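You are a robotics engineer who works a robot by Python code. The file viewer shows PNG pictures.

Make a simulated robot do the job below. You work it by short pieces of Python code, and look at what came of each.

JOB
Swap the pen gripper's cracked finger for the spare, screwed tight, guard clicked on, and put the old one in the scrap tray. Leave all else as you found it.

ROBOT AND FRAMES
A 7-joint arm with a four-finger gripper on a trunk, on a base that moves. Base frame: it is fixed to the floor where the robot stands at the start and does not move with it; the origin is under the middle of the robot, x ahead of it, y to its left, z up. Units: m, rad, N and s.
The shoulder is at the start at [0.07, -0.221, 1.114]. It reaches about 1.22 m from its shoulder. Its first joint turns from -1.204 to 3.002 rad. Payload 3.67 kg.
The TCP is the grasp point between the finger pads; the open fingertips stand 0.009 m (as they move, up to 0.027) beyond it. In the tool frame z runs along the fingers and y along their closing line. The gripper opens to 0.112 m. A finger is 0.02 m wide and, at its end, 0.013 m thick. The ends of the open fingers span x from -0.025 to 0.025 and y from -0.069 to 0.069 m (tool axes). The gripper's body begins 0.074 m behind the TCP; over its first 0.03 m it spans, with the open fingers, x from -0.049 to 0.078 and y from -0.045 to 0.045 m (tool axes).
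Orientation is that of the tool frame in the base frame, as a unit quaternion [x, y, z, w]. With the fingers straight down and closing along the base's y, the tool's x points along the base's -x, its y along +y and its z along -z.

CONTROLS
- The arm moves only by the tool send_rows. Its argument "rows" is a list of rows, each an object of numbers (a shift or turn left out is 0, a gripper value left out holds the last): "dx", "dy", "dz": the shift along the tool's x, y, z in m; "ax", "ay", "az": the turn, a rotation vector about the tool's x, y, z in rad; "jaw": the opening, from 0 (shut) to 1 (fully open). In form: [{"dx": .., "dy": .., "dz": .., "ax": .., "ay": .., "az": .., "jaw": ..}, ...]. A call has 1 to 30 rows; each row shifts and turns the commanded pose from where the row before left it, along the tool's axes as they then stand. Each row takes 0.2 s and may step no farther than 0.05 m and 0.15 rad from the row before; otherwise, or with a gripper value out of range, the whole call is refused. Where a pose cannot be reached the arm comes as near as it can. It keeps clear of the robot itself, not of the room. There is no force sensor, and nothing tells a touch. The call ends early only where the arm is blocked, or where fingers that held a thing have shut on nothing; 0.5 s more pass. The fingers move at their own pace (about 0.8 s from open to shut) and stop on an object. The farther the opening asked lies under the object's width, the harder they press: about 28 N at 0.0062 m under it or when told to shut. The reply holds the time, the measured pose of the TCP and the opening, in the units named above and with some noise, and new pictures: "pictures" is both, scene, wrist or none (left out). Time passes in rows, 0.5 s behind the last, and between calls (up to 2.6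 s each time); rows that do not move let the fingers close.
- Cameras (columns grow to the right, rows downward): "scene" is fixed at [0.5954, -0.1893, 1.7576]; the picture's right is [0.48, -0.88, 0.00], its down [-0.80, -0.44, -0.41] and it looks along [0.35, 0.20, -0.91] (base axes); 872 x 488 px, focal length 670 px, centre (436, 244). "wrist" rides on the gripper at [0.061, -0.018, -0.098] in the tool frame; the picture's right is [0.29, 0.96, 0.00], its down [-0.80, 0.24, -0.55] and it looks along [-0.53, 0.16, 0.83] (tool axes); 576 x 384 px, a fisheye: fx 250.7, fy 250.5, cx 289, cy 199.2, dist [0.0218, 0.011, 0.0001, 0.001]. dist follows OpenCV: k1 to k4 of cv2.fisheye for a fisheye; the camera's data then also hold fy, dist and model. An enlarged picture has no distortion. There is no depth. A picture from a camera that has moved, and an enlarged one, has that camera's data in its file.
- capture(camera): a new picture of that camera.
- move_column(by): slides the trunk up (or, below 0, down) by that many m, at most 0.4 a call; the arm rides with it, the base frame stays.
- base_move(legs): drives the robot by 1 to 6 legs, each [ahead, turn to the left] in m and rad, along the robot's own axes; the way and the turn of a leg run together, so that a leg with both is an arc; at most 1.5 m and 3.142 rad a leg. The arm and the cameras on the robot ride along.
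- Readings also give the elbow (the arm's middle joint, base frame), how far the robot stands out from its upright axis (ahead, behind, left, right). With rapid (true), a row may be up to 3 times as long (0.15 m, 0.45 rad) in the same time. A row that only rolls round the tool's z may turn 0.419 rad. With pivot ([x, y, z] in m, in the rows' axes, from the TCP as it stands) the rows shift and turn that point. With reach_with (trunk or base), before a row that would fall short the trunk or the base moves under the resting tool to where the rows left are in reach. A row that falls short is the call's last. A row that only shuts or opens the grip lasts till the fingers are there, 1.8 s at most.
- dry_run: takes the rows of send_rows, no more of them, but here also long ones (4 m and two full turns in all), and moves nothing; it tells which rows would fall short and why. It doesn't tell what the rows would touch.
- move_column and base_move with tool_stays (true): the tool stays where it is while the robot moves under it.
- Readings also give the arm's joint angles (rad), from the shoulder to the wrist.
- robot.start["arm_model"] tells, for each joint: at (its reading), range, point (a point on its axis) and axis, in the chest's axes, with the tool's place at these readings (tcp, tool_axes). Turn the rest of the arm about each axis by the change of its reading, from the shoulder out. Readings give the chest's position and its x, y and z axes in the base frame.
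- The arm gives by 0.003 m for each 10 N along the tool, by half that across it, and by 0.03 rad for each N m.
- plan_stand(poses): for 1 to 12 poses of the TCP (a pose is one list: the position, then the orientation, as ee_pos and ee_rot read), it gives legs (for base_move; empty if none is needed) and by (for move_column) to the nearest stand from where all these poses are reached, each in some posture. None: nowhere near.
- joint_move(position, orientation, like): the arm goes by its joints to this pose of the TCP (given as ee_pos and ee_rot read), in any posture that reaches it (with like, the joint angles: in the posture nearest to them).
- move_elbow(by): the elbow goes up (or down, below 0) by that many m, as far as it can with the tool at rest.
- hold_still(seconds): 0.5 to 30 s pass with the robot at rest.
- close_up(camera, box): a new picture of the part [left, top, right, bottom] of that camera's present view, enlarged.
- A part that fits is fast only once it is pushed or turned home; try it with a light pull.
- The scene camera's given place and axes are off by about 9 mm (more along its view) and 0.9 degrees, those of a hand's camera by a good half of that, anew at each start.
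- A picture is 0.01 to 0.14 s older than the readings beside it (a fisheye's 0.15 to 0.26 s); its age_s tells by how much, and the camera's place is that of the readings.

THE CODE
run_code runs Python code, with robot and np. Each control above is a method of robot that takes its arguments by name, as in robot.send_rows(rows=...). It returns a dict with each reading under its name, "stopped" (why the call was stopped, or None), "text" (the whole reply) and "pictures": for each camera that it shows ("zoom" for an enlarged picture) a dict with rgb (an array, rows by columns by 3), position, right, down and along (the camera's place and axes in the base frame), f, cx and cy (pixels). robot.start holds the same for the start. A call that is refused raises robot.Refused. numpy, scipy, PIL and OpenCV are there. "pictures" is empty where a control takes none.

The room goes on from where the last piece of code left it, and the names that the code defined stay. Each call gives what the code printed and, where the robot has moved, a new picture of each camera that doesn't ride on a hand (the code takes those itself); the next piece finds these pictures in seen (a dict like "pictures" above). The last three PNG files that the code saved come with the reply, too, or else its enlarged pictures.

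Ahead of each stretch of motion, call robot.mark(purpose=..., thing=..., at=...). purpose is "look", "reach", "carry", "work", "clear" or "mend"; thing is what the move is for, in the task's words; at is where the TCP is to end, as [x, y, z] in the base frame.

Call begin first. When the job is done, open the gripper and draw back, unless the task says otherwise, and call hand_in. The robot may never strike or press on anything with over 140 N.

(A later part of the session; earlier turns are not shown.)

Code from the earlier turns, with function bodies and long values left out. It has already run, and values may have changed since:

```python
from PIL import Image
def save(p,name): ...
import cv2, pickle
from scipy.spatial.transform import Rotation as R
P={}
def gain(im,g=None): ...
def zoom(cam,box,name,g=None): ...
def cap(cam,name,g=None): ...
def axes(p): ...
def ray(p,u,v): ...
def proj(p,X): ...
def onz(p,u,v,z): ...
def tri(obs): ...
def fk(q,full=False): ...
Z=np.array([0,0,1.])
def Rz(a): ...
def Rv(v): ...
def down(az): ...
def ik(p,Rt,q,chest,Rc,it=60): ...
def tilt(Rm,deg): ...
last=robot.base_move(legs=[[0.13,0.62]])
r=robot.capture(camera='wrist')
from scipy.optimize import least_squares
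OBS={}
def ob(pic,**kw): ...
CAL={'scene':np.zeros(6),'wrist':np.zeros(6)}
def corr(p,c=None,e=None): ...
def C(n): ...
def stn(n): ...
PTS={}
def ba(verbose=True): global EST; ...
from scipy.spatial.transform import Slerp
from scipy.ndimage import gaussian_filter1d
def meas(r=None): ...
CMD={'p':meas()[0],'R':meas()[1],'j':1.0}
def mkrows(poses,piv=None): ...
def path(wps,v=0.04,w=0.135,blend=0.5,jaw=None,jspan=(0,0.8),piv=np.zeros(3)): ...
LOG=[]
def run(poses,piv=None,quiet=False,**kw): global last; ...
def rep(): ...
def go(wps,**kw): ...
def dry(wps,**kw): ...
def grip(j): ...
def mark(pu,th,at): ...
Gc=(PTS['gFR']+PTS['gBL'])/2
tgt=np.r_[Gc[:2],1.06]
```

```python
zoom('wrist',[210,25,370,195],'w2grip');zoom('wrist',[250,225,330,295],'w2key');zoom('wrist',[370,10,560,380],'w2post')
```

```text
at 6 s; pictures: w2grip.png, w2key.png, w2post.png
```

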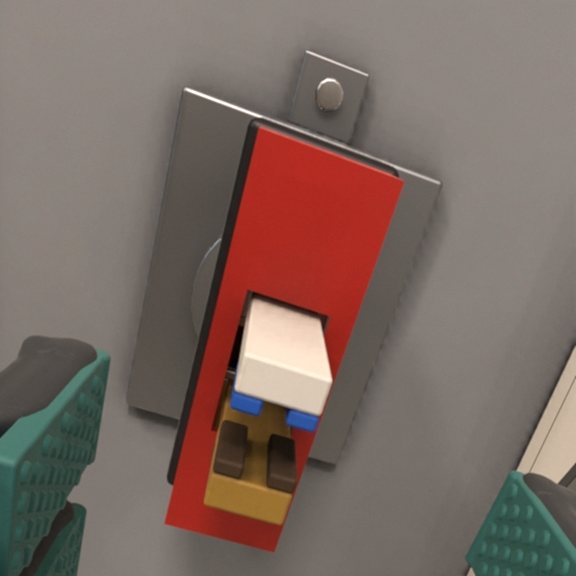

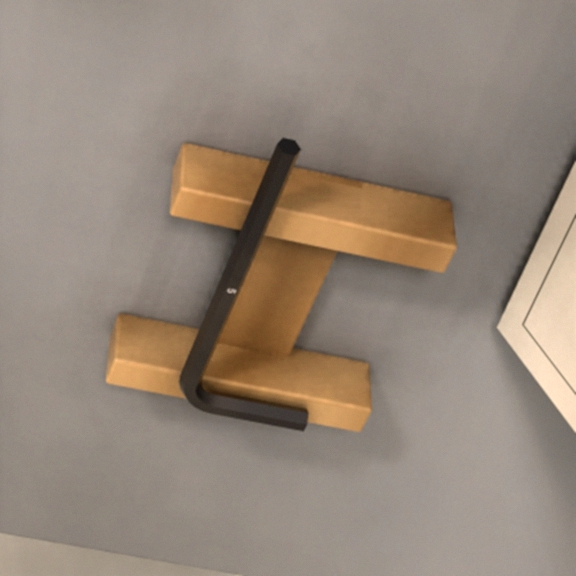

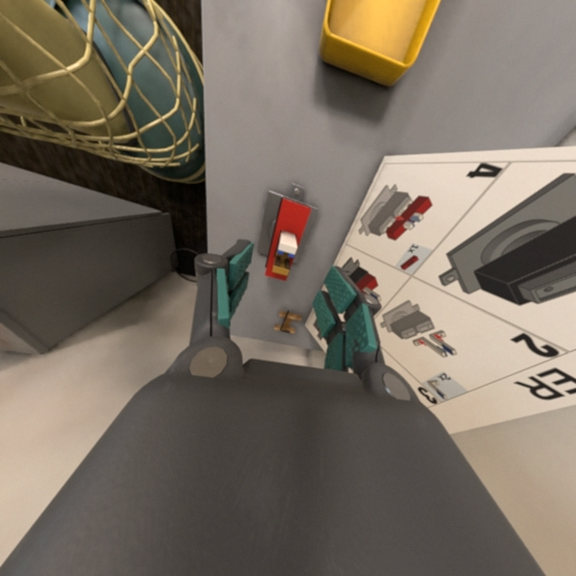

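```python
del OBS['wf'];del OBS['postL']
ob('w2grip',gFL=(259.5,126),gBL=(403,181),gFR=(165,523),gBR=(275,551),plFL=(185,89),plFR=(128,405),boltL=(330,94),tabL=(306,51.5),plBR=(334,463))
ob('s0grip',gBR=(598,137),plBR=(625,178))
ob('w2key',keytip=(288,146.5),keyshort=(306,420),postR=(498,327),r1=(172,214),r2=(444,270),r3=(107,381),r4=(361,430))
ob('s0key',r1=(337,335),r2=(370,103),r3=(578,381),r4=(605,148))
ob('w0key',r1=(320,225),r2=(326,333),r3=(157,228),r4=(174,335))
ba()
g=np.array([PTS[k] for k in ['gFL','gFR','gBR','gBL']]);print(g.mean(0),np.linalg.norm(g[0]-g[1]),np.linalg.norm(g[1]-g[2]),np.degrees(np.arctan2(*(g[0]-g[1]+g[3]-g[2])[[1,0]])))
```

```text
{'scene': array([-0.0042, -0.0048,  0.0012, -0.0173, -0.0026, -0.0039]), 'wrist': array([ 0.0009, -0.0022, -0.0015, -0.0085,  0.0051,  0.0027])} sd [0.0031 0.0033 0.0034 0.0035 0.0033 0.0024 0.0008 0.002  0.0029 0.0025 0.0024 0.0024]
rms 0.6385323768022033 [('plFR', 'w0grip', np.float64(2.1))]
keytip [ 1.0095 -0.12    0.8686] [0.0009 0.0009 0.0037]
keyshort [ 1.0691 -0.1976  0.8692] [0.0012 0.001  0.0038]
postR [ 1.0994 -0.1529  0.855 ] [0.0012 0.001  0.0038]
sphole [0.6989 0.346  0.8576] [0.001  0.0015 0.0042]
spf1 [0.6843 0.3473 0.8569] [0.001  0.0015 0.0042]
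spf2 [0.6965 0.3316 0.8571] [0.001  0.0015 0.0042]
spt1 [0.7084 0.3657 0.9211] [0.001  0.0016 0.0041]
spt2 [0.7201 0.3508 0.9212] [0.001  0.0015 0.0041]
spt3 [0.7266 0.3559 0.9218] [0.001  0.0023 0.0049]
tabFL [0.6123 0.384  0.847 ] [0.0013 0.0017 0.0043]
boltR [ 0.9048 -0.0152  0.8542] [0.0014 0.001  0.0047]
gFL [0.8473 0.1018 0.9544] [0.0007 0.0006 0.0036]
gFR [ 0.8818 -0.0073  0.9546] [0.0007 0.0007 0.0035]
gBL [0.8838 0.1131 0.954 ] [0.0008 0.0007 0.0037]
plFL [0.8179 0.0948 0.8554] [0.0007 0.0007 0.0038]
plFR [ 0.8545 -0.0188  0.857 ] [0.0007 0.0007 0.0036]
boltL [0.861  0.1224 0.8559] [0.0008 0.0008 0.0039]
tabL [0.8471 0.1274 0.8534] [0.0007 0.0007 0.0039]
yf [0.8795 0.0322 1.0065] [0.0008 0.0007 0.0036]
gBR [0.918  0.0041 0.9545] [0.0008 0.0007 0.0036]
plBR [0.9468 0.0108 0.8582] [0.001  0.0008 0.004 ]
r1 [ 1.001  -0.1564  0.8652] [0.001  0.0009 0.0037]
r2 [ 1.0673 -0.1353  0.8651] [0.0011 0.001  0.0037]
r3 [ 1.02   -0.2175  0.8653] [0.0011 0.0009 0.0038]
r4 [ 1.0863 -0.1967  0.8652] [0.0012 0.001  0.0038]
[0.8827 0.0529 0.9544] 0.1144535645047974 0.03794290233876266 107.47548020120749
at 6 s; pictures: none, as the robot has not moved
```

```python
def toolcam(n,st):
    p=C(n);t,Rm=meas(st);q=dict(p);A=Rm.T@axes(p)
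    q.update(position=Rm.T@(p['position']-t),right=A[:,0],down=A[:,1],along=A[:,2]);return q
def onplane(p,u,v,n,c):
    o,d=ray(p,u,v);n=np.array(n,float);return o+d*(c-n@o)/(n@d)
for uv in [(473,113),(473,197),(468,234),(468,297),(328,205)]: print(onplane(toolcam('w0f1',robot.start),*uv,[0,1,0],-0.056))
for uv in [(168,78),(124,142),(107,168),(74,213),(286,222)]: print(onplane(toolcam('w0grip',robot.start),*uv,[0,1,0],0.056))
for n,st in [('w0',robot.start),('w1',P['w1']['st']),('w2',last)]:
    t,Rm=meas(st);print(Rm.T@(P[n]['position']-t),(Rm.T@axes(P[n])).T.ravel())
print(onplane(toolcam('w2grip',last),109,352,[0,1,0],-0.0367),onplane(toolcam('w2grip',last),512,473,[0,1,0],0.0367))
```

```text
[ 0.0248 -0.056   0.0081]
[ 0.0041 -0.056   0.0099]
[-0.0049 -0.056   0.0076]
[-0.0257 -0.056   0.0091]
[ 0.0258 -0.056  -0.0398]
[0.0256 0.056  0.0054]
[0.0053 0.056  0.0058]
[-0.0038  0.056   0.0056]
[-0.0228  0.056   0.0067]
[ 0.0249  0.056  -0.0405]
[ 0.0612 -0.0185 -0.0963] [ 0.287   0.9579  0.0002 -0.7972  0.239  -0.5545 -0.5312  0.159   0.8322]
[ 0.0607 -0.0187 -0.0974] [ 0.2867  0.958   0.0029 -0.7981  0.2405 -0.5524 -0.5299  0.1561  0.8336]
[ 0.0622 -0.017  -0.0978] [ 0.2887  0.9574  0.0015 -0.7982  0.2415 -0.5518 -0.5287  0.1581  0.834 ]
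[ 0.0232 -0.0367  0.0291] [0.0278 0.0367 0.0139]
at 6 s; pictures: none, as the robot has not moved
```

```python
CMD['p']=meas()[0].copy()
AZ=107.5;TH=np.radians(AZ-90);U=np.array([np.cos(TH),np.sin(TH),0]);V=np.array([-np.sin(TH),np.cos(TH),0])
Gc=np.array([0.8827,0.0529,0.9544])
tgt=np.r_[Gc[:2],0.960]
mark('reach','guard',tgt)
go([(tgt,down(AZ))],jaw=0.5)
zoom('scene',[320,170,465,305],'s3');zoom('wrist',[170,10,430,290],'w3')
```

```text
t 7.3 pos [0.8829 0.0536 0.962 ] err mm [0.2 0.7 2. ] rot err deg [-0.18  0.14  0.32] gap 0.0566 q [ 2.53 -0.11 -0.55  2.01  0.6  -0.73  1.  ] chest z 1.114
at 7 s; pictures: scene, s3.png, w3.png
```

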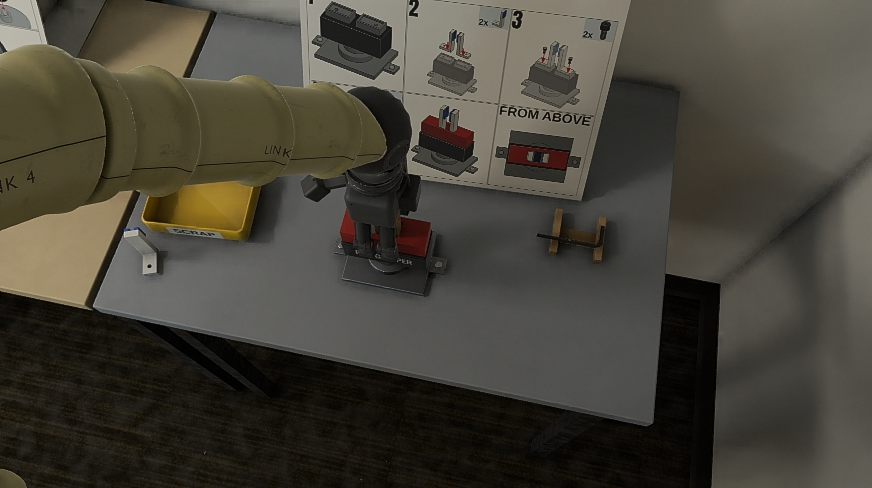

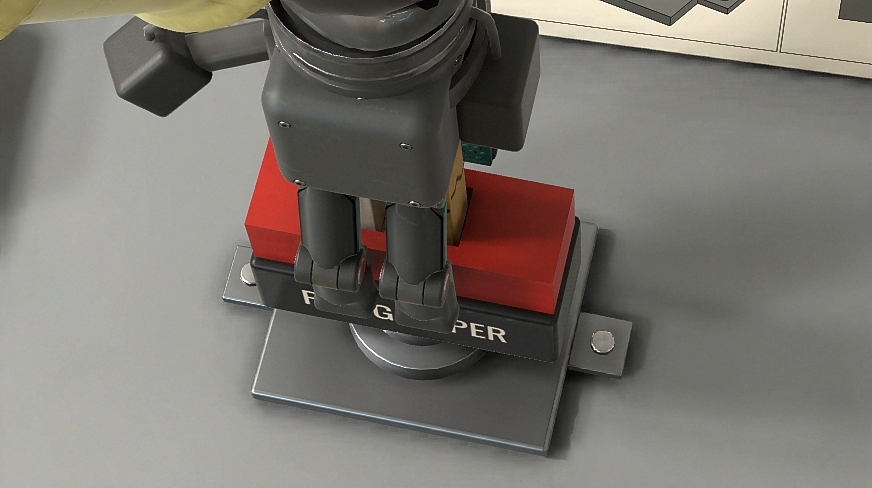

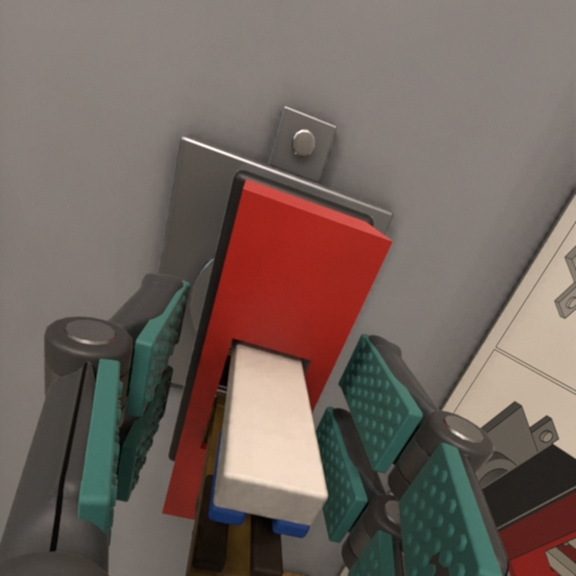

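```python
ob('w3',gFL=(244.5,187),gBL=(392,241),gFR=(163,513),plFL=(182,138),boltL=(304,142),tabL=(285,107))
ba(False);print([PTS[k] for k in ['gFL','gFR','gBR','gBL']])
tc=toolcam('w3',last)
for uv in [(190,283),(363,335),(148,343),(406,411)]:print(onplane(tc,*uv,[1,0,0],0.025))
print(onplane(tc,244.5,187,[0,0,1],0.962-0.9544),onplane(tc,392,241,[0,0,1],0.962-0.9544))
print('guard bottom',onplane(C('s0grip'),574,283,U,U@PTS['gFR']),onplane(C('s0grip'),221,216,U,U@PTS['gFR']))
```

```text
{'scene': array([-0.0063, -0.0058,  0.0015, -0.0186, -0.0006, -0.0039]), 'wrist': array([ 0.001 , -0.0025, -0.0016, -0.0088,  0.0047,  0.0025])} sd [0.0031 0.0033 0.0034 0.0035 0.0032 0.0025 0.0008 0.002  0.0029 0.0023 0.0023 0.0024]
rms 0.6671408836575634 [('plFR', 'w0grip', np.float64(2.2))]
[array([0.8468, 0.1016, 0.9554]), array([ 0.8812, -0.0072,  0.956 ]), array([0.9174, 0.0042, 0.9553]), array([0.8833, 0.1128, 0.9552])]
[ 0.025  -0.0293  0.0256]
[0.025  0.0296 0.0244]
[ 0.025  -0.0318 -0.021 ]
[ 0.025   0.0296 -0.0211]
[ 0.0566 -0.02    0.0076] [0.0558 0.019  0.0076]
guard bottom [ 0.8812 -0.0072  0.9261] [0.8466 0.1023 0.9257]
at 7 s; pictures: none, as the robot has not moved
```

```python
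mark('work','guard',[Gc[0],Gc[1],0.98])
grip(0.25); GG=dict(CMD); GGm=meas()
zoom('wrist',[170,10,430,290],'w4a')
go([(CMD['p']+[0,0,0.02],None)],v=0.006)
zoom('scene',[320,170,465,305],'s4');zoom('wrist',[170,10,430,290],'w4')
```

```text
t 8.1 pos [0.8818 0.0536 0.9612] err mm [-0.9  0.7  1.2] rot err deg [-0.05  0.32 -0.35] gap 0.038 q [ 2.53 -0.12 -0.55  2.01  0.61 -0.74  1.  ] chest z 1.1139
t 9.5 pos [0.8824 0.054  0.9817] err mm [-0.3  1.1  1.7] rot err deg [-0.12  0.23 -0.25] gap 0.038 q [ 2.55 -0.13 -0.56  2.    0.59 -0.77  1.01] chest z 1.1139
at 9 s; pictures: scene, w4a.png, s4.png, w4.png
```

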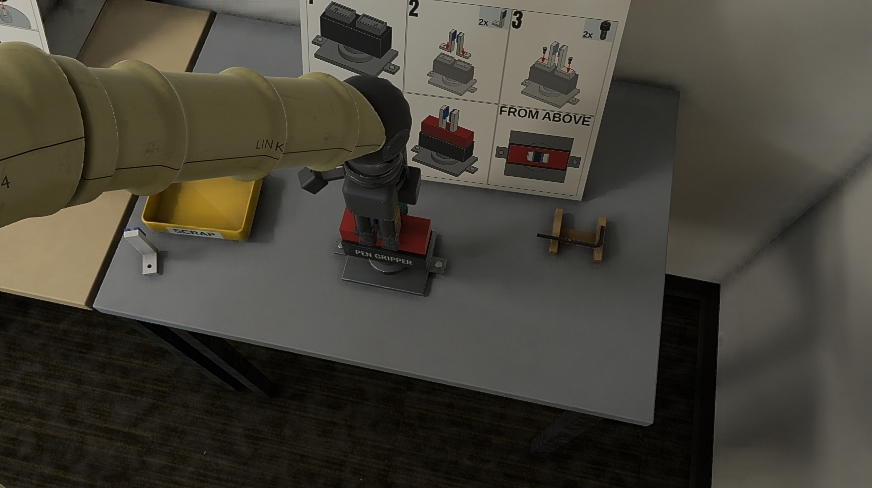

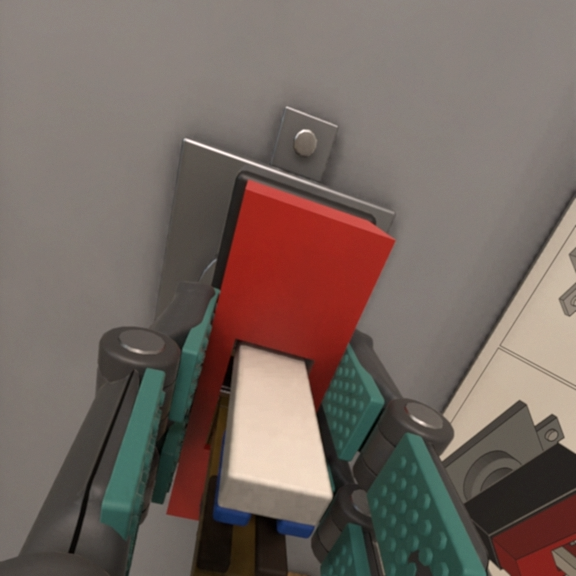

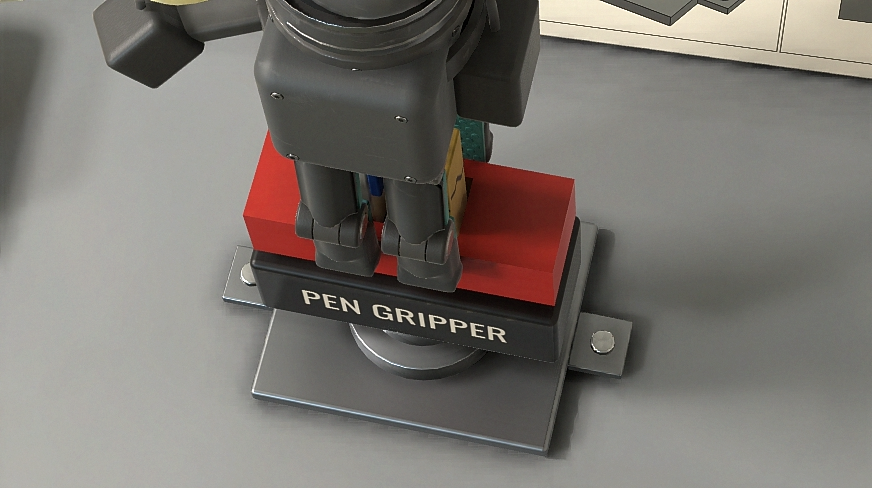

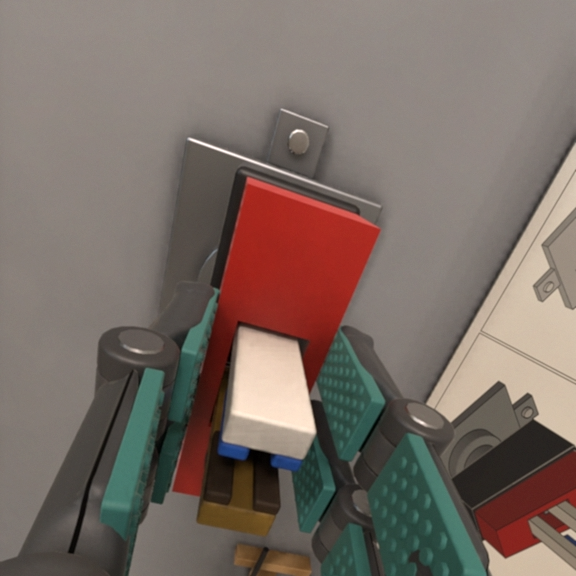

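```python
def fitrigid(model,obs,x0):
    def f(x):
        Rm=Rv(x[3:]);return np.concatenate([proj(p,Rm@np.array(model[k])+x[:3])-uv for p,k,uv in obs])
    s=least_squares(f,x0,x_scale=1e-3);return s.x,np.sqrt((s.fun**2).mean())
GM={'FL':[.0572,-.019,0],'BL':[.0572,.019,0],'FR':[-.0572,-.019,0],'BR':[-.0572,.019,0]}
WC0=np.array([0.061,-0.018,-0.0976]);WA0=axes(dict(right=[0.2875,0.9578,0.001],down=[-0.7978,0.2403,-0.553],along=[-0.53,0.1578,0.8333]))
def TC(n):
    q=dict(P[n]);q.update(position=WC0,right=WA0[:,0],down=WA0[:,1],along=WA0[:,2]);return corr(q)
for n,o in [('w4a',dict(FL=(246,188),BL=(395,241),FR=(167,515))),('w4',dict(FL=(246,182),BL=(380,229),FR=(172,491)))]:
    print(fitrigid(GM,[(TC(n),k,uv) for k,uv in o.items()],[0,0,0.01,0,0,0]))
    print([onplane(TC(n),*o[k],[1,0,0],0.0565) for k in ['FL','BL']])
print(onplane(C('s4'),558,272,U,U@PTS['gFR']),onplane(C('s3'),558,281,U,U@PTS['gFR']))
zoom('scene',[370,200,450,275],'a')
```

```text
(array([-0.0015, -0.0007, -0.0002, -0.4641, -0.0492, -0.0168]), np.float64(5.573119651423775e-13))
[array([ 0.0565, -0.018 , -0.0058]), array([ 0.0565,  0.0144, -0.01  ])]
(array([-0.0016,  0.0006,  0.0174, -0.1572, -0.0465, -0.0082]), np.float64(0.2627978386494091))
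[array([ 0.0565, -0.0183,  0.0085]), array([0.0565, 0.0156, 0.0063])]
[ 0.8818 -0.0093  0.9668] [ 0.8818 -0.0092  0.9584]
at 9 s; pictures: a.png
```

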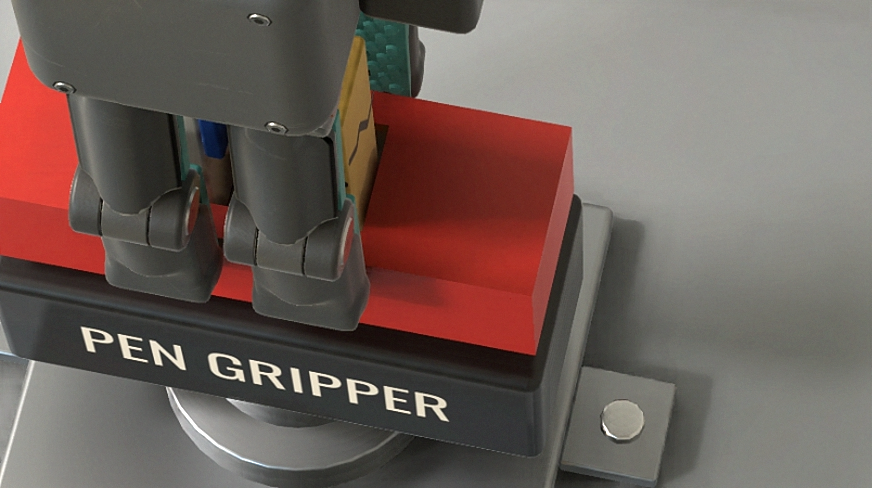

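```python
mark('carry','guard',[Gc[0],Gc[1],1.02])
go([(CMD['p']+[0,0,0.04],None)],v=0.012)
zoom('scene',[320,170,465,305],'s5');zoom('wrist',[170,10,430,290],'w5')
```

```text
t 10.7 pos [0.8838 0.0532 1.0225] err mm [1.1 0.3 2.5] rot err deg [-0.02  0.16 -0.25] gap 0.038 q [ 2.6  -0.16 -0.59  1.98  0.56 -0.84  1.04] chest z 1.1139
at 11 s; pictures: scene, s5.png, w5.png
```

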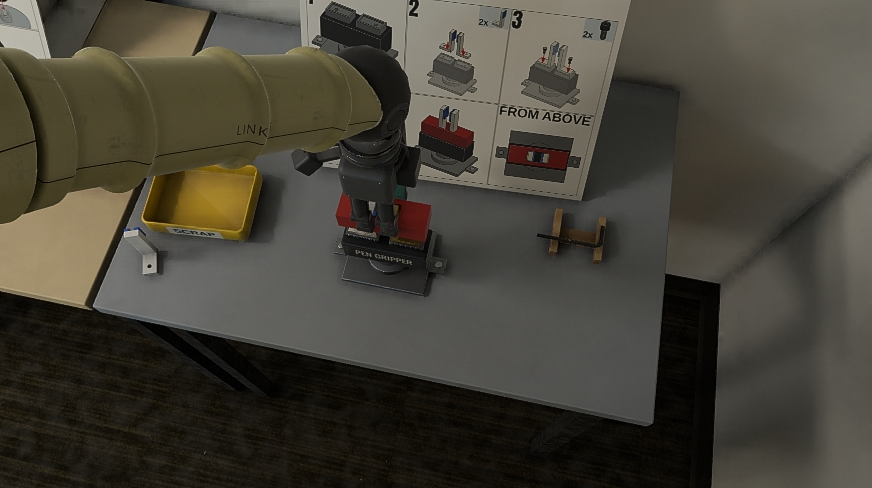

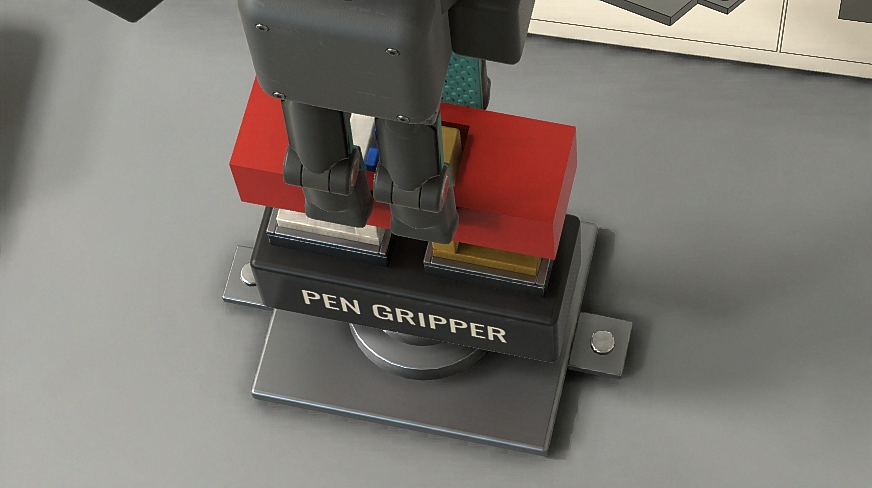

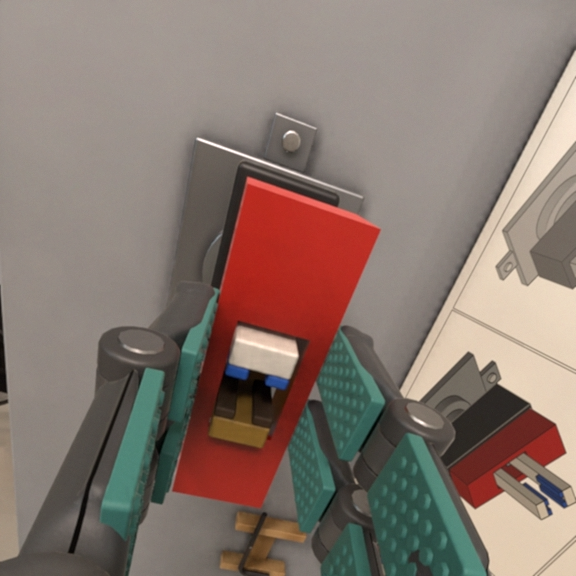

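```python
CMD['p']=CMD['p']+[0.0001,0.0007,0.0018]
Gpark=Gc-0.19*V-0.075*U
mark('carry','guard',[Gpark[0],Gpark[1],0.895])
a=np.r_[CMD['p'][:2],1.075];b=Gc-0.125*V-0.055*U;b[2]=1.03
c=Gc-0.04*V-0.03*U;c[2]=1.075
go([(a,None),(c,None),(b,None)],v=0.025,blend=0.4)
cap('wrist','w6',1.4);zoom('scene',[345,195,445,270],'s6')
```

```text
t 13.8 pos [ 0.8685 -0.0809  1.0298] err mm [ 0.7  2.  -0.2] rot err deg [-0.12  0.23 -0.25] gap 0.038 q [ 2.68 -0.02 -0.74  2.07  0.46 -0.79  0.89] chest z 1.1139
at 14 s; pictures: scene, w6.png, s6.png
```

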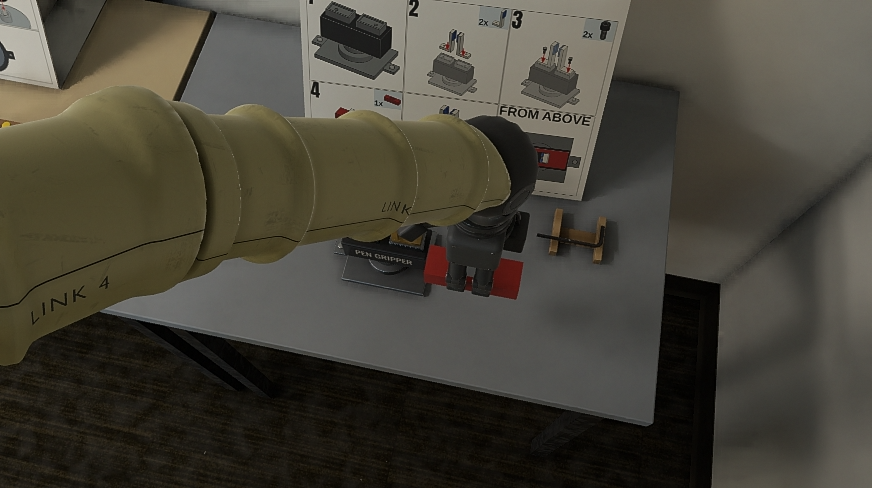

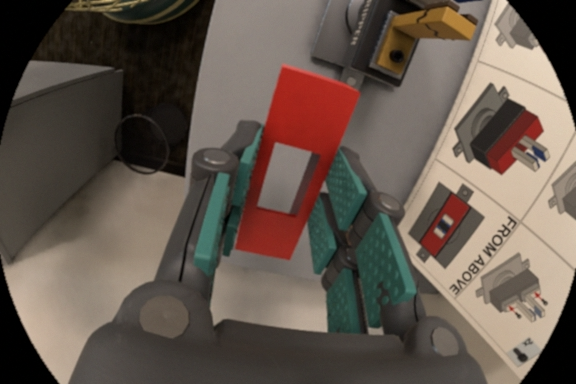

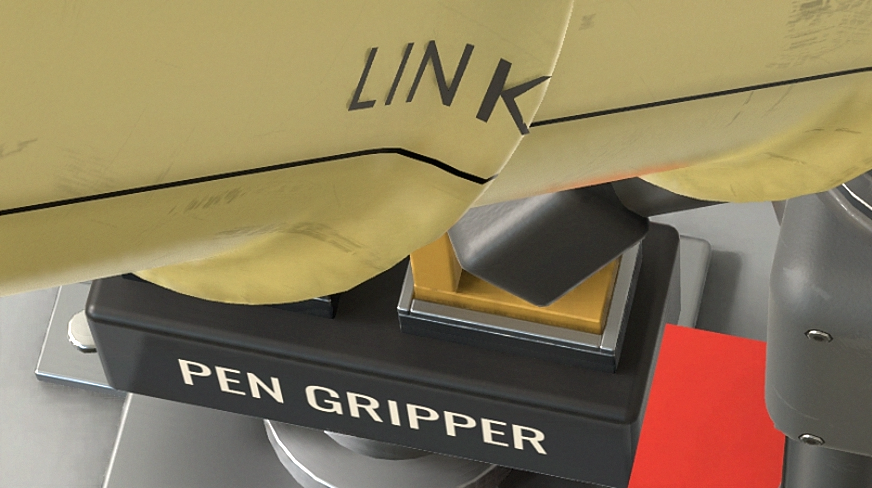

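```python
def gam(im,g=0.5): return (255*(im/255.)**g).astype(np.uint8)
def crop(n,box,out,s=4,g=0.55,pts=None,lines=None):
    im=gam(P[n]['rgb'],g);l,t,r,b=box
    M=np.array([[s,0,-l*s],[0,s,-t*s]],float)
    im=cv2.warpAffine(im,M,(int((r-l)*s),int((b-t)*s)),flags=cv2.INTER_CUBIC);im=gain(im).copy()
    f=lambda uv:tuple(int(round(a*16)) for a in (np.array(uv)-[l,t])*s)
    for uv in (pts or []): cv2.circle(im,f(uv),32,(0,255,0),-1,cv2.LINE_AA,4)
    for a,b_ in (lines or []): cv2.line(im,f(a),f(b_),(0,255,0),1,cv2.LINE_AA,4)
    Image.fromarray(im).save(out+'.png')
zoom('wrist',[305,0,480,100],'w6a');p=zoom('wrist',[370,30,425,85],'w6b');print(p['f'])
crop('w6b',[190,200,350,360],'a',5)
```

```text
1522.7
at 14 s; pictures: w6a.png, w6b.png, a.png
```

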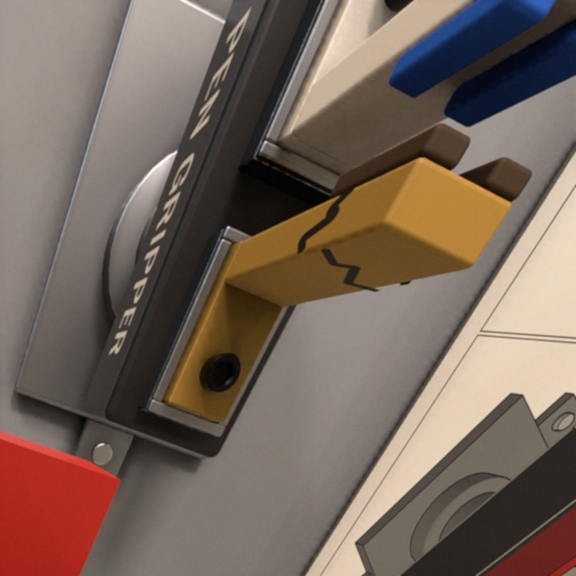

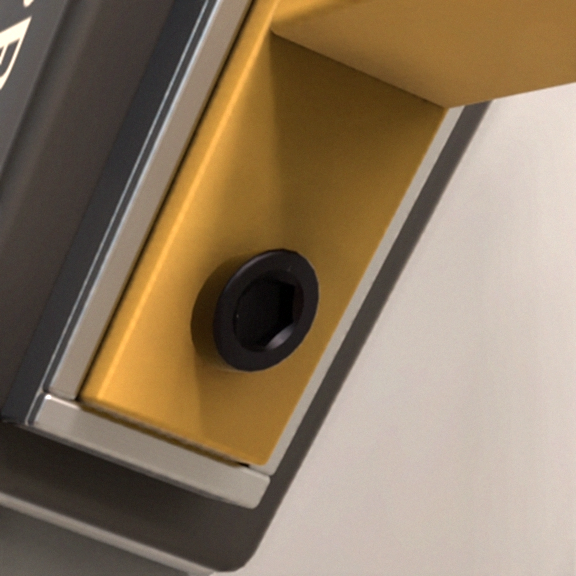

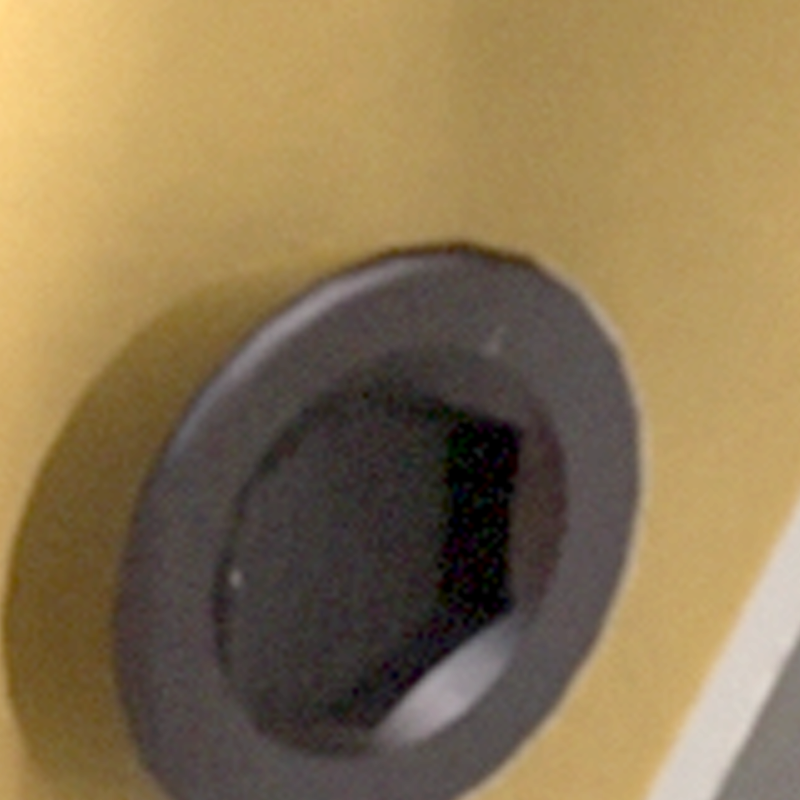

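```python
ob('w6a',boltR=(103,453),plFR=(16,390),yf=(383,223),jFL=(226,226))
ob('w6b',jFR=(34,425),fFR=(87,400))
ob('s6',jFR=(614,355),jFL=(399,312),fFR=(603,324))
ba(False);print({k:PTS[k] for k in ['jFR','jFL','fFR','yf','gFR','boltR','plFR','r1','r3','keytip','tabFL']})
def CE(n): return corr(P[n],None,EST.get(stn(n)))
def ortho(p,c,half,out,N=700,g=0.55,grid=0.001,ex=None,ey=None):
    ex=-V if ex is None else ex;ey=-U if ey is None else ey
    s=np.linspace(-half,half,N);a,b=np.meshgrid(s,s);X=np.array(c)+a[...,None]*ex+b[...,None]*ey
    cc=(X-p['position'])@axes(p);mx=p['cx']+p['f']*cc[...,0]/cc[...,2];my=p['cy']+p['f']*cc[...,1]/cc[...,2]
    im=gain(cv2.remap(gam(p['rgb'],g),mx.astype(np.float32),my.astype(np.float32),cv2.INTER_CUBIC)).copy()
    if grid:
        n=int(half/grid)
        for i in range(-n,n+1):
            for j in range(-n,n+1):
                cv2.circle(im,(int(round((i*grid+half)/2/half*(N-1))),int(round((j*grid+half)/2/half*(N-1)))),1 if (i or j) else 2,(0,255,0) if (i or j) else (255,0,0),-1)
    if out: Image.fromarray(im).save(out+'.png')
    return im
zf=PTS['fFR'][2]
print([onz(CE('w6b'),*uv,zf) for uv in [(87,400),(266,464),(447,106),(271,32)]])
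for z in (0.946,0.948,0.95,0.952):print(z,onz(CE('w6b'),266.5,310,z))
ortho(CE('w6b'),onz(CE('w6b'),266.5,310,0.948),0.012,'a');ortho(CE('w6b'),onz(CE('w6b'),266.5,310,0.948)*[1,1,0]+[0,0,zf],0.025,'b',grid=0.005)
```

```text
{'scene': array([-0.0083, -0.0069,  0.0017, -0.0194,  0.0013, -0.0045]), 'wrist': array([ 0.0008, -0.0025, -0.0014, -0.0096,  0.0051,  0.0019])} sd [0.0026 0.0031 0.0034 0.0033 0.0027 0.0023 0.0007 0.002  0.0029 0.0022 0.0022 0.0022]
rms 0.7103025837963269 [('plFR', 'w0grip', np.float64(2.5))]
{'jFR': array([0.8888, 0.001 , 0.9269]), 'jFL': array([0.8711, 0.0417, 0.9392]), 'fFR': array([0.8874, 0.0034, 0.9425]), 'yf': array([0.8787, 0.0326, 1.0081]), 'gFR': array([ 0.8812, -0.0069,  0.9565]), 'boltR': array([ 0.9047, -0.015 ,  0.8548]), 'plFR': array([ 0.854 , -0.0186,  0.8586]), 'r1': array([ 1.0007, -0.1562,  0.8661]), 'r3': array([ 1.0197, -0.2173,  0.8663]), 'keytip': array([ 1.0092, -0.1198,  0.8695]), 'tabFL': array([0.6126, 0.3831, 0.8477])}
[array([0.8873, 0.0034, 0.9425]), array([0.9071, 0.01  , 0.9425]), array([0.8978, 0.0389, 0.9425]), array([0.8798, 0.0331, 0.9425])]
0.946 [0.8952 0.018  0.946 ]
0.948 [0.8945 0.0175 0.948 ]
0.95 [0.8938 0.017  0.95  ]
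0.952 [0.8931 0.0166 0.952 ]
at 14 s; pictures: a.png, b.png
```

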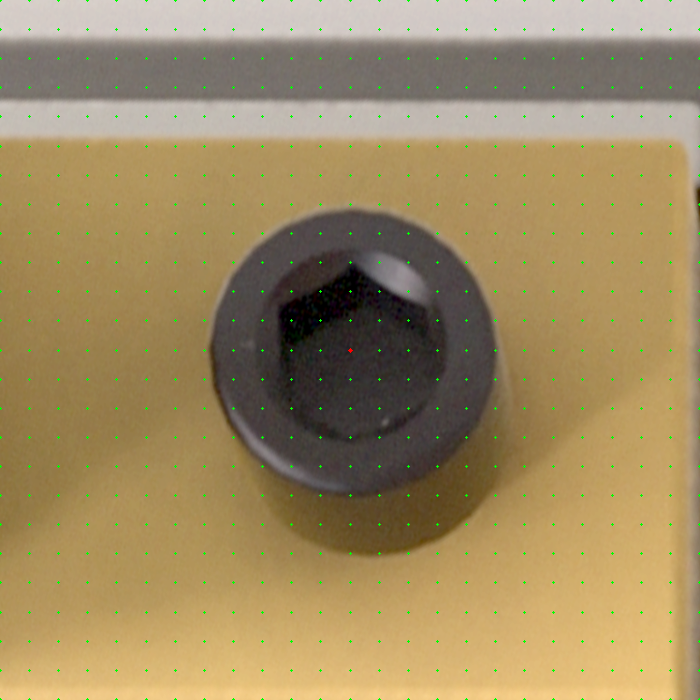

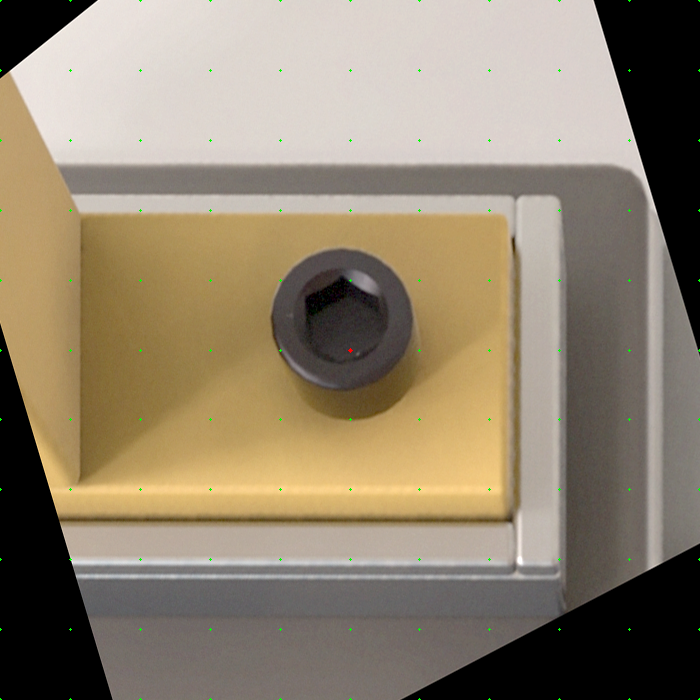

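```python
del OBS['jFR']
Sc=np.array([0.8945,0.0175,0.948])
mark('carry','guard',[Gpark[0],Gpark[1],0.895])
go([(np.r_[Gpark[:2],0.94],None),(np.r_[Gpark[:2],0.8945],None)],v=0.022,blend=0.6)
zoom('scene',[440,250,570,345],'s7');zoom('wrist',[170,10,430,290],'w7')
```

```text
t 16.0 pos [ 0.8668 -0.1514  0.8995] err mm [-1.5 -0.5  5. ] rot err deg [ 0.07  0.09 -0.19] gap 0.038 q [ 2.57  0.22 -0.72  2.1   0.47 -0.52  0.76] chest z 1.1155
at 16 s; pictures: scene, s7.png, w7.png
```

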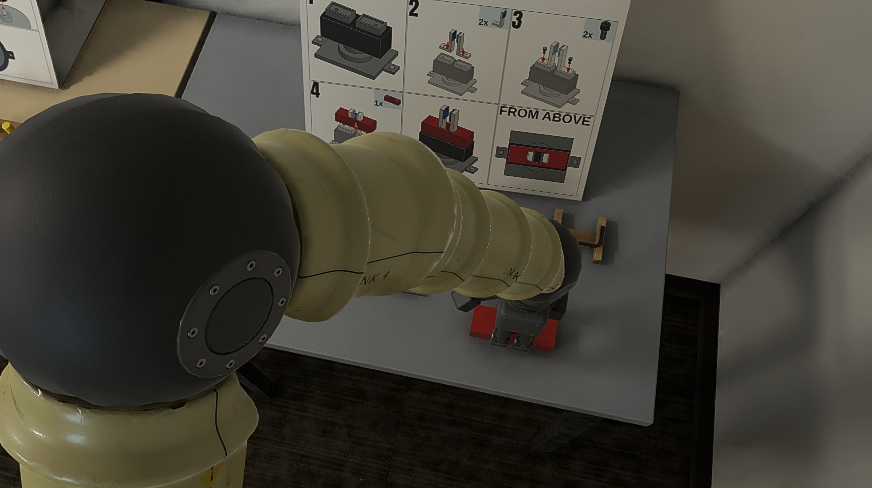

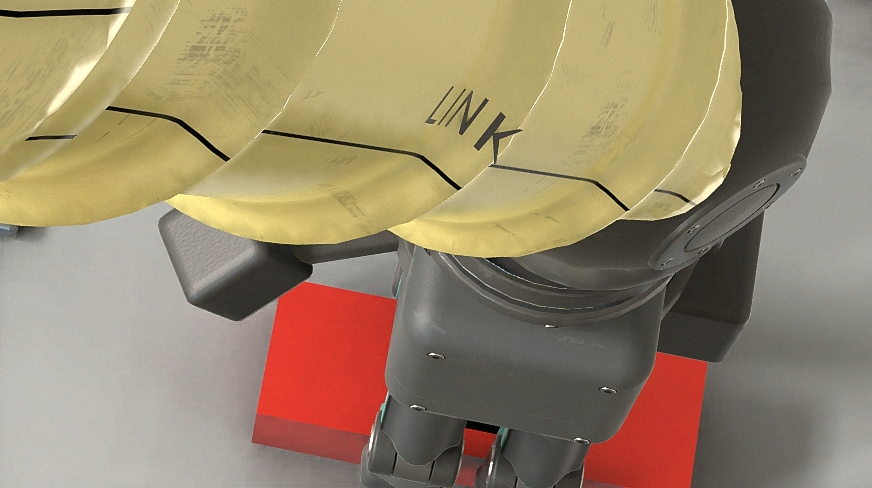

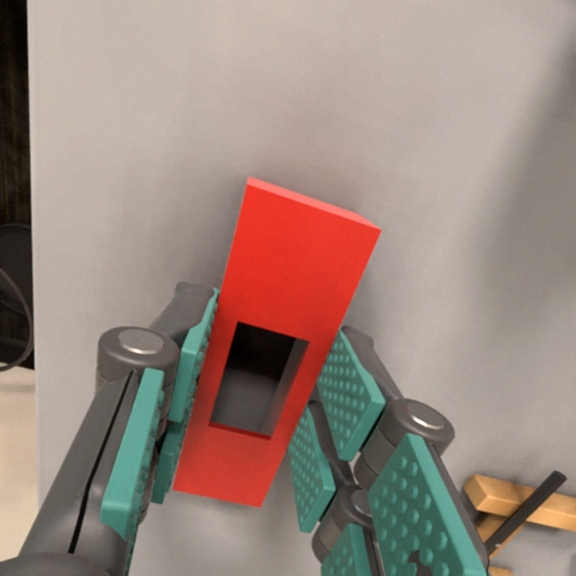

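```python
GP=meas()
zk=0.8695
for n,uvs in [('s0key',[(229,244),(540,302.5)]),('w2key',[(288,146.5),(194,372)])]:
    a,b=[onz(CE(n),*uv,zk) for uv in uvs];print(a,b,np.degrees(np.arctan2(*(a-b)[[1,0]])))
Kt=PTS['keytip'].copy();kaz=np.degrees(np.arctan2(*(a-b)[[1,0]]));KD=(a-b)/np.linalg.norm(a-b)
RK=tilt(down(kaz),45)
corner=np.array([-0.025,0,0.027])
pk=Kt-0.066*KD-0.010*Z-RK@corner
print(pk,RK)
pre=pk+0.045*Z
w=[(CMD['p']+0.04*Z,None),(pre+0.02*Z-0.03*U,tilt(down(kaz),38)),(pre,RK)]
dry(w)
assert abs(kaz-107.5)<5
mark('clear','guard',CMD['p']+0.04*Z)
grip(0.48)
mark('reach','hex key',pre)
go(w,jaw=0.22,jspan=(0.4,0.9),v=0.035)
cap('wrist','w8',1.4)
```

```text
[ 1.009  -0.1198  0.8695] [ 1.034  -0.1993  0.8695] 107.43087293635305
[ 1.0094 -0.1199  0.8695] [ 1.0343 -0.1982  0.8695] 107.67601647553134
[ 1.0296 -0.184   0.8963] [[-0.2147  0.9528 -0.2147]
 [ 0.6737  0.3036  0.6737]
 [ 0.7071  0.     -0.7071]]
every row is in reach
t 16.8 pos [ 0.8675 -0.151   0.893 ] err mm [-0.8 -0.1 -1.5] rot err deg [ 0.07  0.09 -0.19] gap 0.0535 q [ 2.56  0.22 -0.72  2.1   0.47 -0.51  0.76] chest z 1.1136
t 19.0 pos [ 1.0313 -0.1861  0.9393] err mm [ 1.7 -2.1 -2. ] rot err deg [ 0.25  0.19 -0.18] gap 0.0251 q [ 2.58  0.74 -0.62  1.46  0.51 -1.29  0.74] chest z 1.1171
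at 19 s; pictures: scene, w8.png
```

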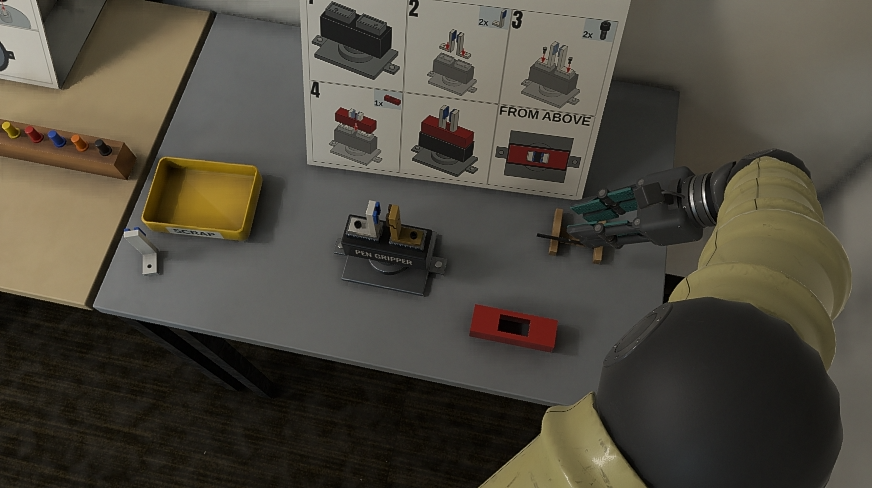

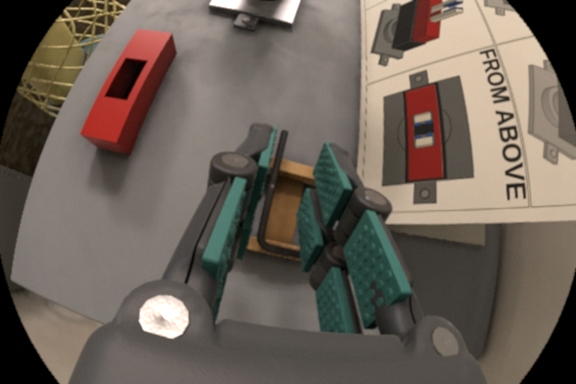

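```python
zoom('scene',[335,190,455,275],'s8');zoom('wrist',[225,115,375,265],'w8k');zoom('wrist',[195,0,315,60],'w8p');
```

```text
at 19 s; pictures: s8.png, w8k.png, w8p.png
```

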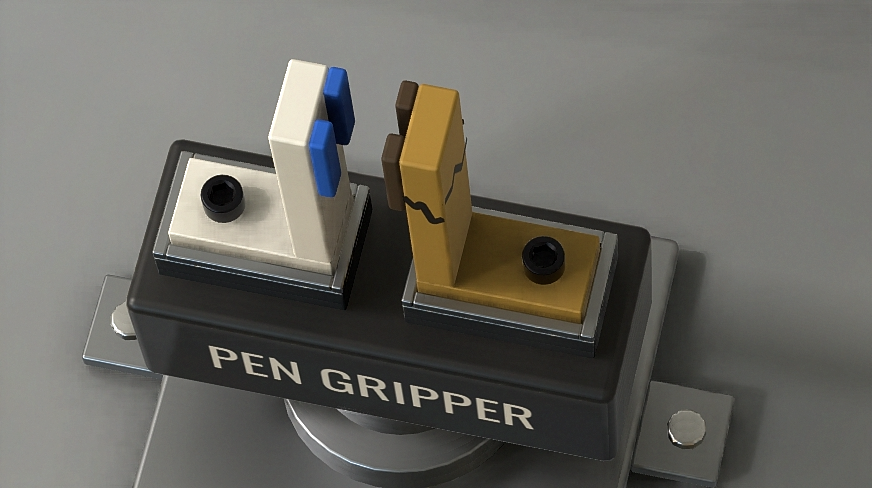

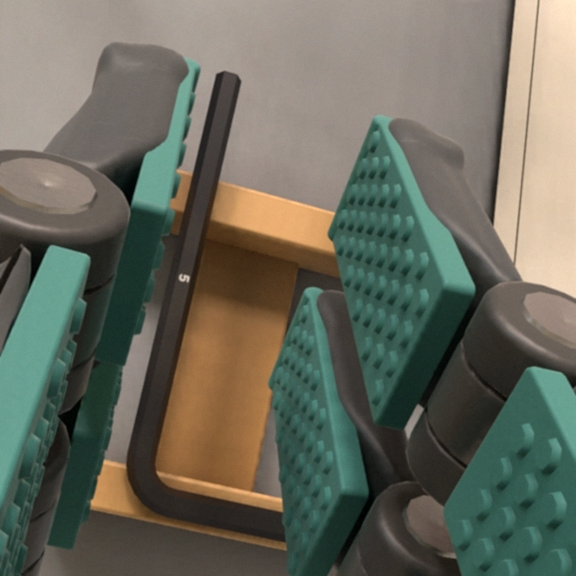

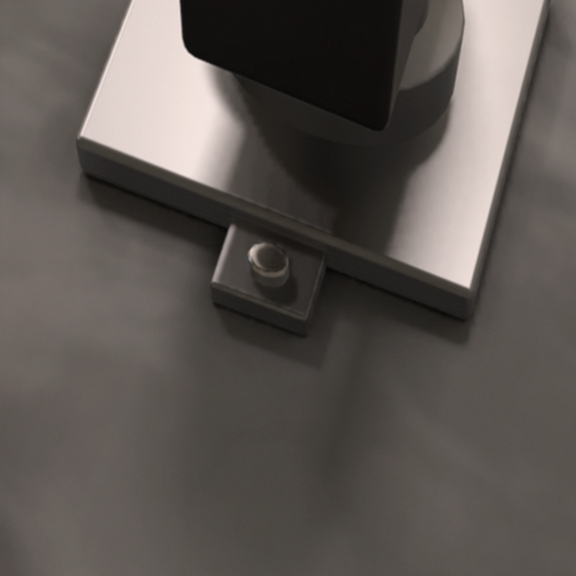

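```python
zoom('scene',[525,170,680,275],'s8h');zoom('scene',[450,285,580,365],'s8g');zoom('wrist',[75,25,185,160],'w8g');
```

```text
at 19 s; pictures: s8h.png, s8g.png, w8g.png
```

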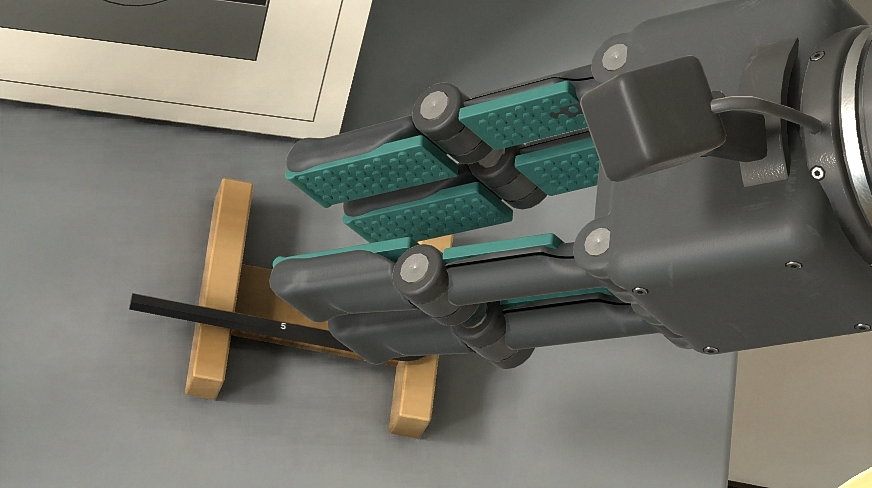

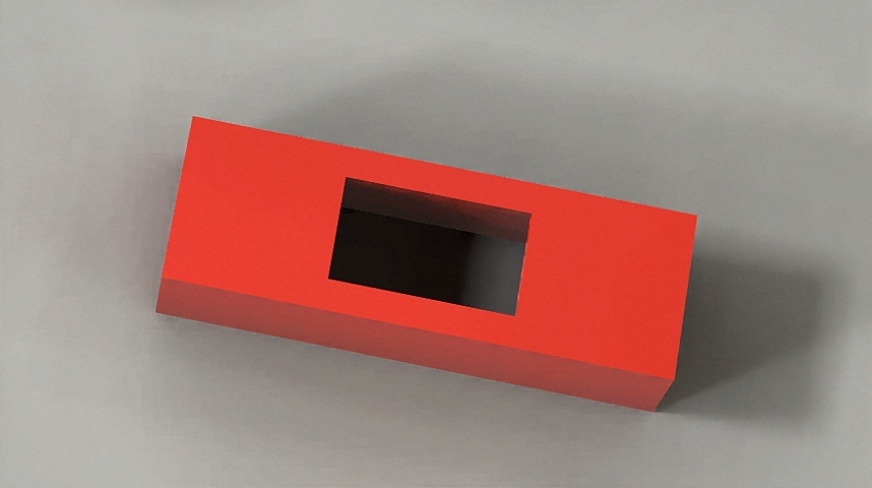

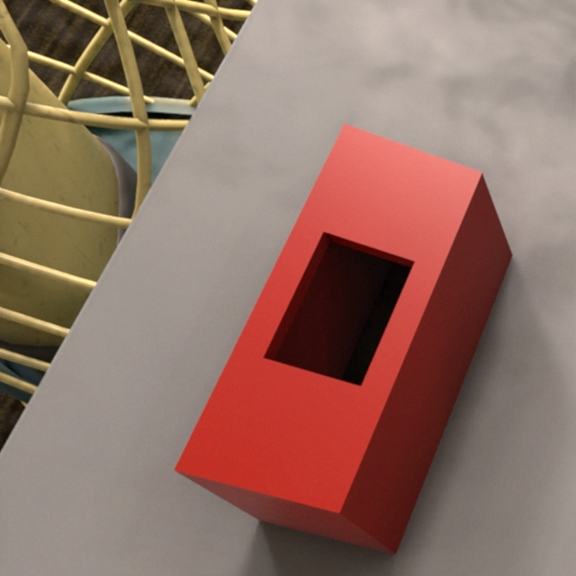

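```python
ob('s8',screw=(543.5,256.5),fFR=(584,311),jFL=(403,302),yf=(434,168),jFR=(594,341))
ob('w6b',screw=(267,310),jFR=(33,425))
ob('w8k',keytip=(228.5,80),lab=(184,279),t8a=(376,119),t8b=(329,235),t8c=(305,291),t8d=(269,385),h8=(48,186))
ob('s8h',lab=(283.5,326),t8a=(286,178),t8b=(326,207),t8c=(343,221),t8d=(376,247),h8=(415,267))
del OBS['t8d']
ob('w2key',lab=(231.5,290.5));ob('w0key',lab=(283,270.5))
ob('w8p',boltR=(268,258),plFR=(79,141),plBR=(473,292))
ob('s8g',pFL=(161,278),pBL=(192,116),pBR=(697,215),pFR=(674,380),pFRb=(656,411),hFL=(328,279),hBL=(346,177),hBR=(532,213),hFR=(517,316))
ob('w8g',pFL=(346,125),pBL=(482,174),pBR=(340,513),pFR=(174,469),pFRb=(259,521),hFL=(325,232),hBL=(414,262),hBR=(361,385),hFR=(264,357))
ba(False)
for k in ['screw','fFR','jFR','jFL','yf','keytip','lab','r1','r3','pFL','pBR','pFRb','sphole']:print(k,PTS[k])
def toolpose(n):
    p=corr(P[n],np.zeros(6),EST.get(stn(n)));Rm=axes(p)@WA0.T;return p['position']-Rm@WC0,Rm
t,Rm=toolpose('w8k');print(t,meas()[0],np.degrees(R.from_matrix(Rm@CMD['R'].T).as_rotvec()))
for k in ['t8a','t8b','t8c','h8','keytip','lab']:print(k,Rm.T@(PTS[k]-t))
print(onplane(TC('w8k'),269,385,[0,1,0],0.0125),onplane(TC('w8k'),199,63,[1,0,0],0.025),onplane(TC('w8k'),376,119,[1,0,0],0.025))
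```

```text
{'scene': array([-0.0071, -0.0029,  0.0035, -0.0156,  0.0005, -0.0018]), 'wrist': array([ 0.0013, -0.0032, -0.0001, -0.011 ,  0.0024,  0.0027])} sd [0.0023 0.0023 0.0021 0.0025 0.0024 0.0019 0.0006 0.0008 0.001  0.0019 0.0018 0.002 ]
rms 0.7682667043980542 [('plFR', 'w0grip', np.float64(2.6)), ('plBR', 'w2grip', np.float64(2.1)), ('fFR', 's8', np.float64(2.5)), ('t8c', 's8h', np.float64(2.2))]
screw [0.9179 0.0325 0.8818]
fFR [0.8872 0.0026 0.943 ]
jFR [0.8886 0.0001 0.9273]
jFL [0.8717 0.0416 0.9369]
yf [0.8788 0.0323 1.0069]
keytip [ 1.009  -0.1202  0.8687]
lab [ 1.0232 -0.1652  0.8715]
r1 [ 1.0002 -0.1565  0.8655]
r3 [ 1.0189 -0.2175  0.8658]
pFL [ 0.833  -0.103   0.8796]
pBR [ 0.9031 -0.2006  0.88  ]
pFRb [ 0.8674 -0.2124  0.8508]
sphole [0.7003 0.3453 0.8574]
[ 1.031  -0.1862  0.9389] [ 1.0313 -0.1861  0.9393] [ 0.2388 -0.042  -0.1608]
t8a [0.0238 0.0147 0.0268]
t8b [0.0048 0.0143 0.0255]
t8c [-0.0063  0.0144  0.0265]
h8 [ 0.0258 -0.024  -0.0228]
keytip [-0.0008 -0.0013  0.0988]
lab [-0.032  -0.0013  0.0634]
[-0.0207  0.0125  0.0189] [ 0.025  -0.0118  0.0247] [0.025  0.0137 0.023 ]
at 19 s; pictures: none, as the robot has not moved
```

```python
CMD['R']=Rv(np.radians([0.05,0.12,-0.2]))@CMD['R'];CMD['p']=(t+meas()[0])/2
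Kt=PTS['keytip'].copy()
pk=Kt-0.066*KD-0.0105*Z-RK@np.array([-0.025,0.0008,0.027]);print(pk)
mark('reach','hex key',pk)
go([(pk,RK)],v=0.015,jaw=0.14)
zoom('wrist',[215,85,395,265],'w9');zoom('scene',[525,170,680,275],'s9');
```

```text
[ 1.0287 -0.1847  0.895 ]
t 21.1 pos [ 1.0235 -0.177   0.9002] err mm [-5.2  7.7  5.2] rot err deg [-0.39 -0.22  0.13] gap 0.0152 q [ 2.51  0.78 -0.58  1.45  0.51 -1.25  0.71] chest z 1.1147
at 21 s; pictures: scene, w9.png, s9.png
```

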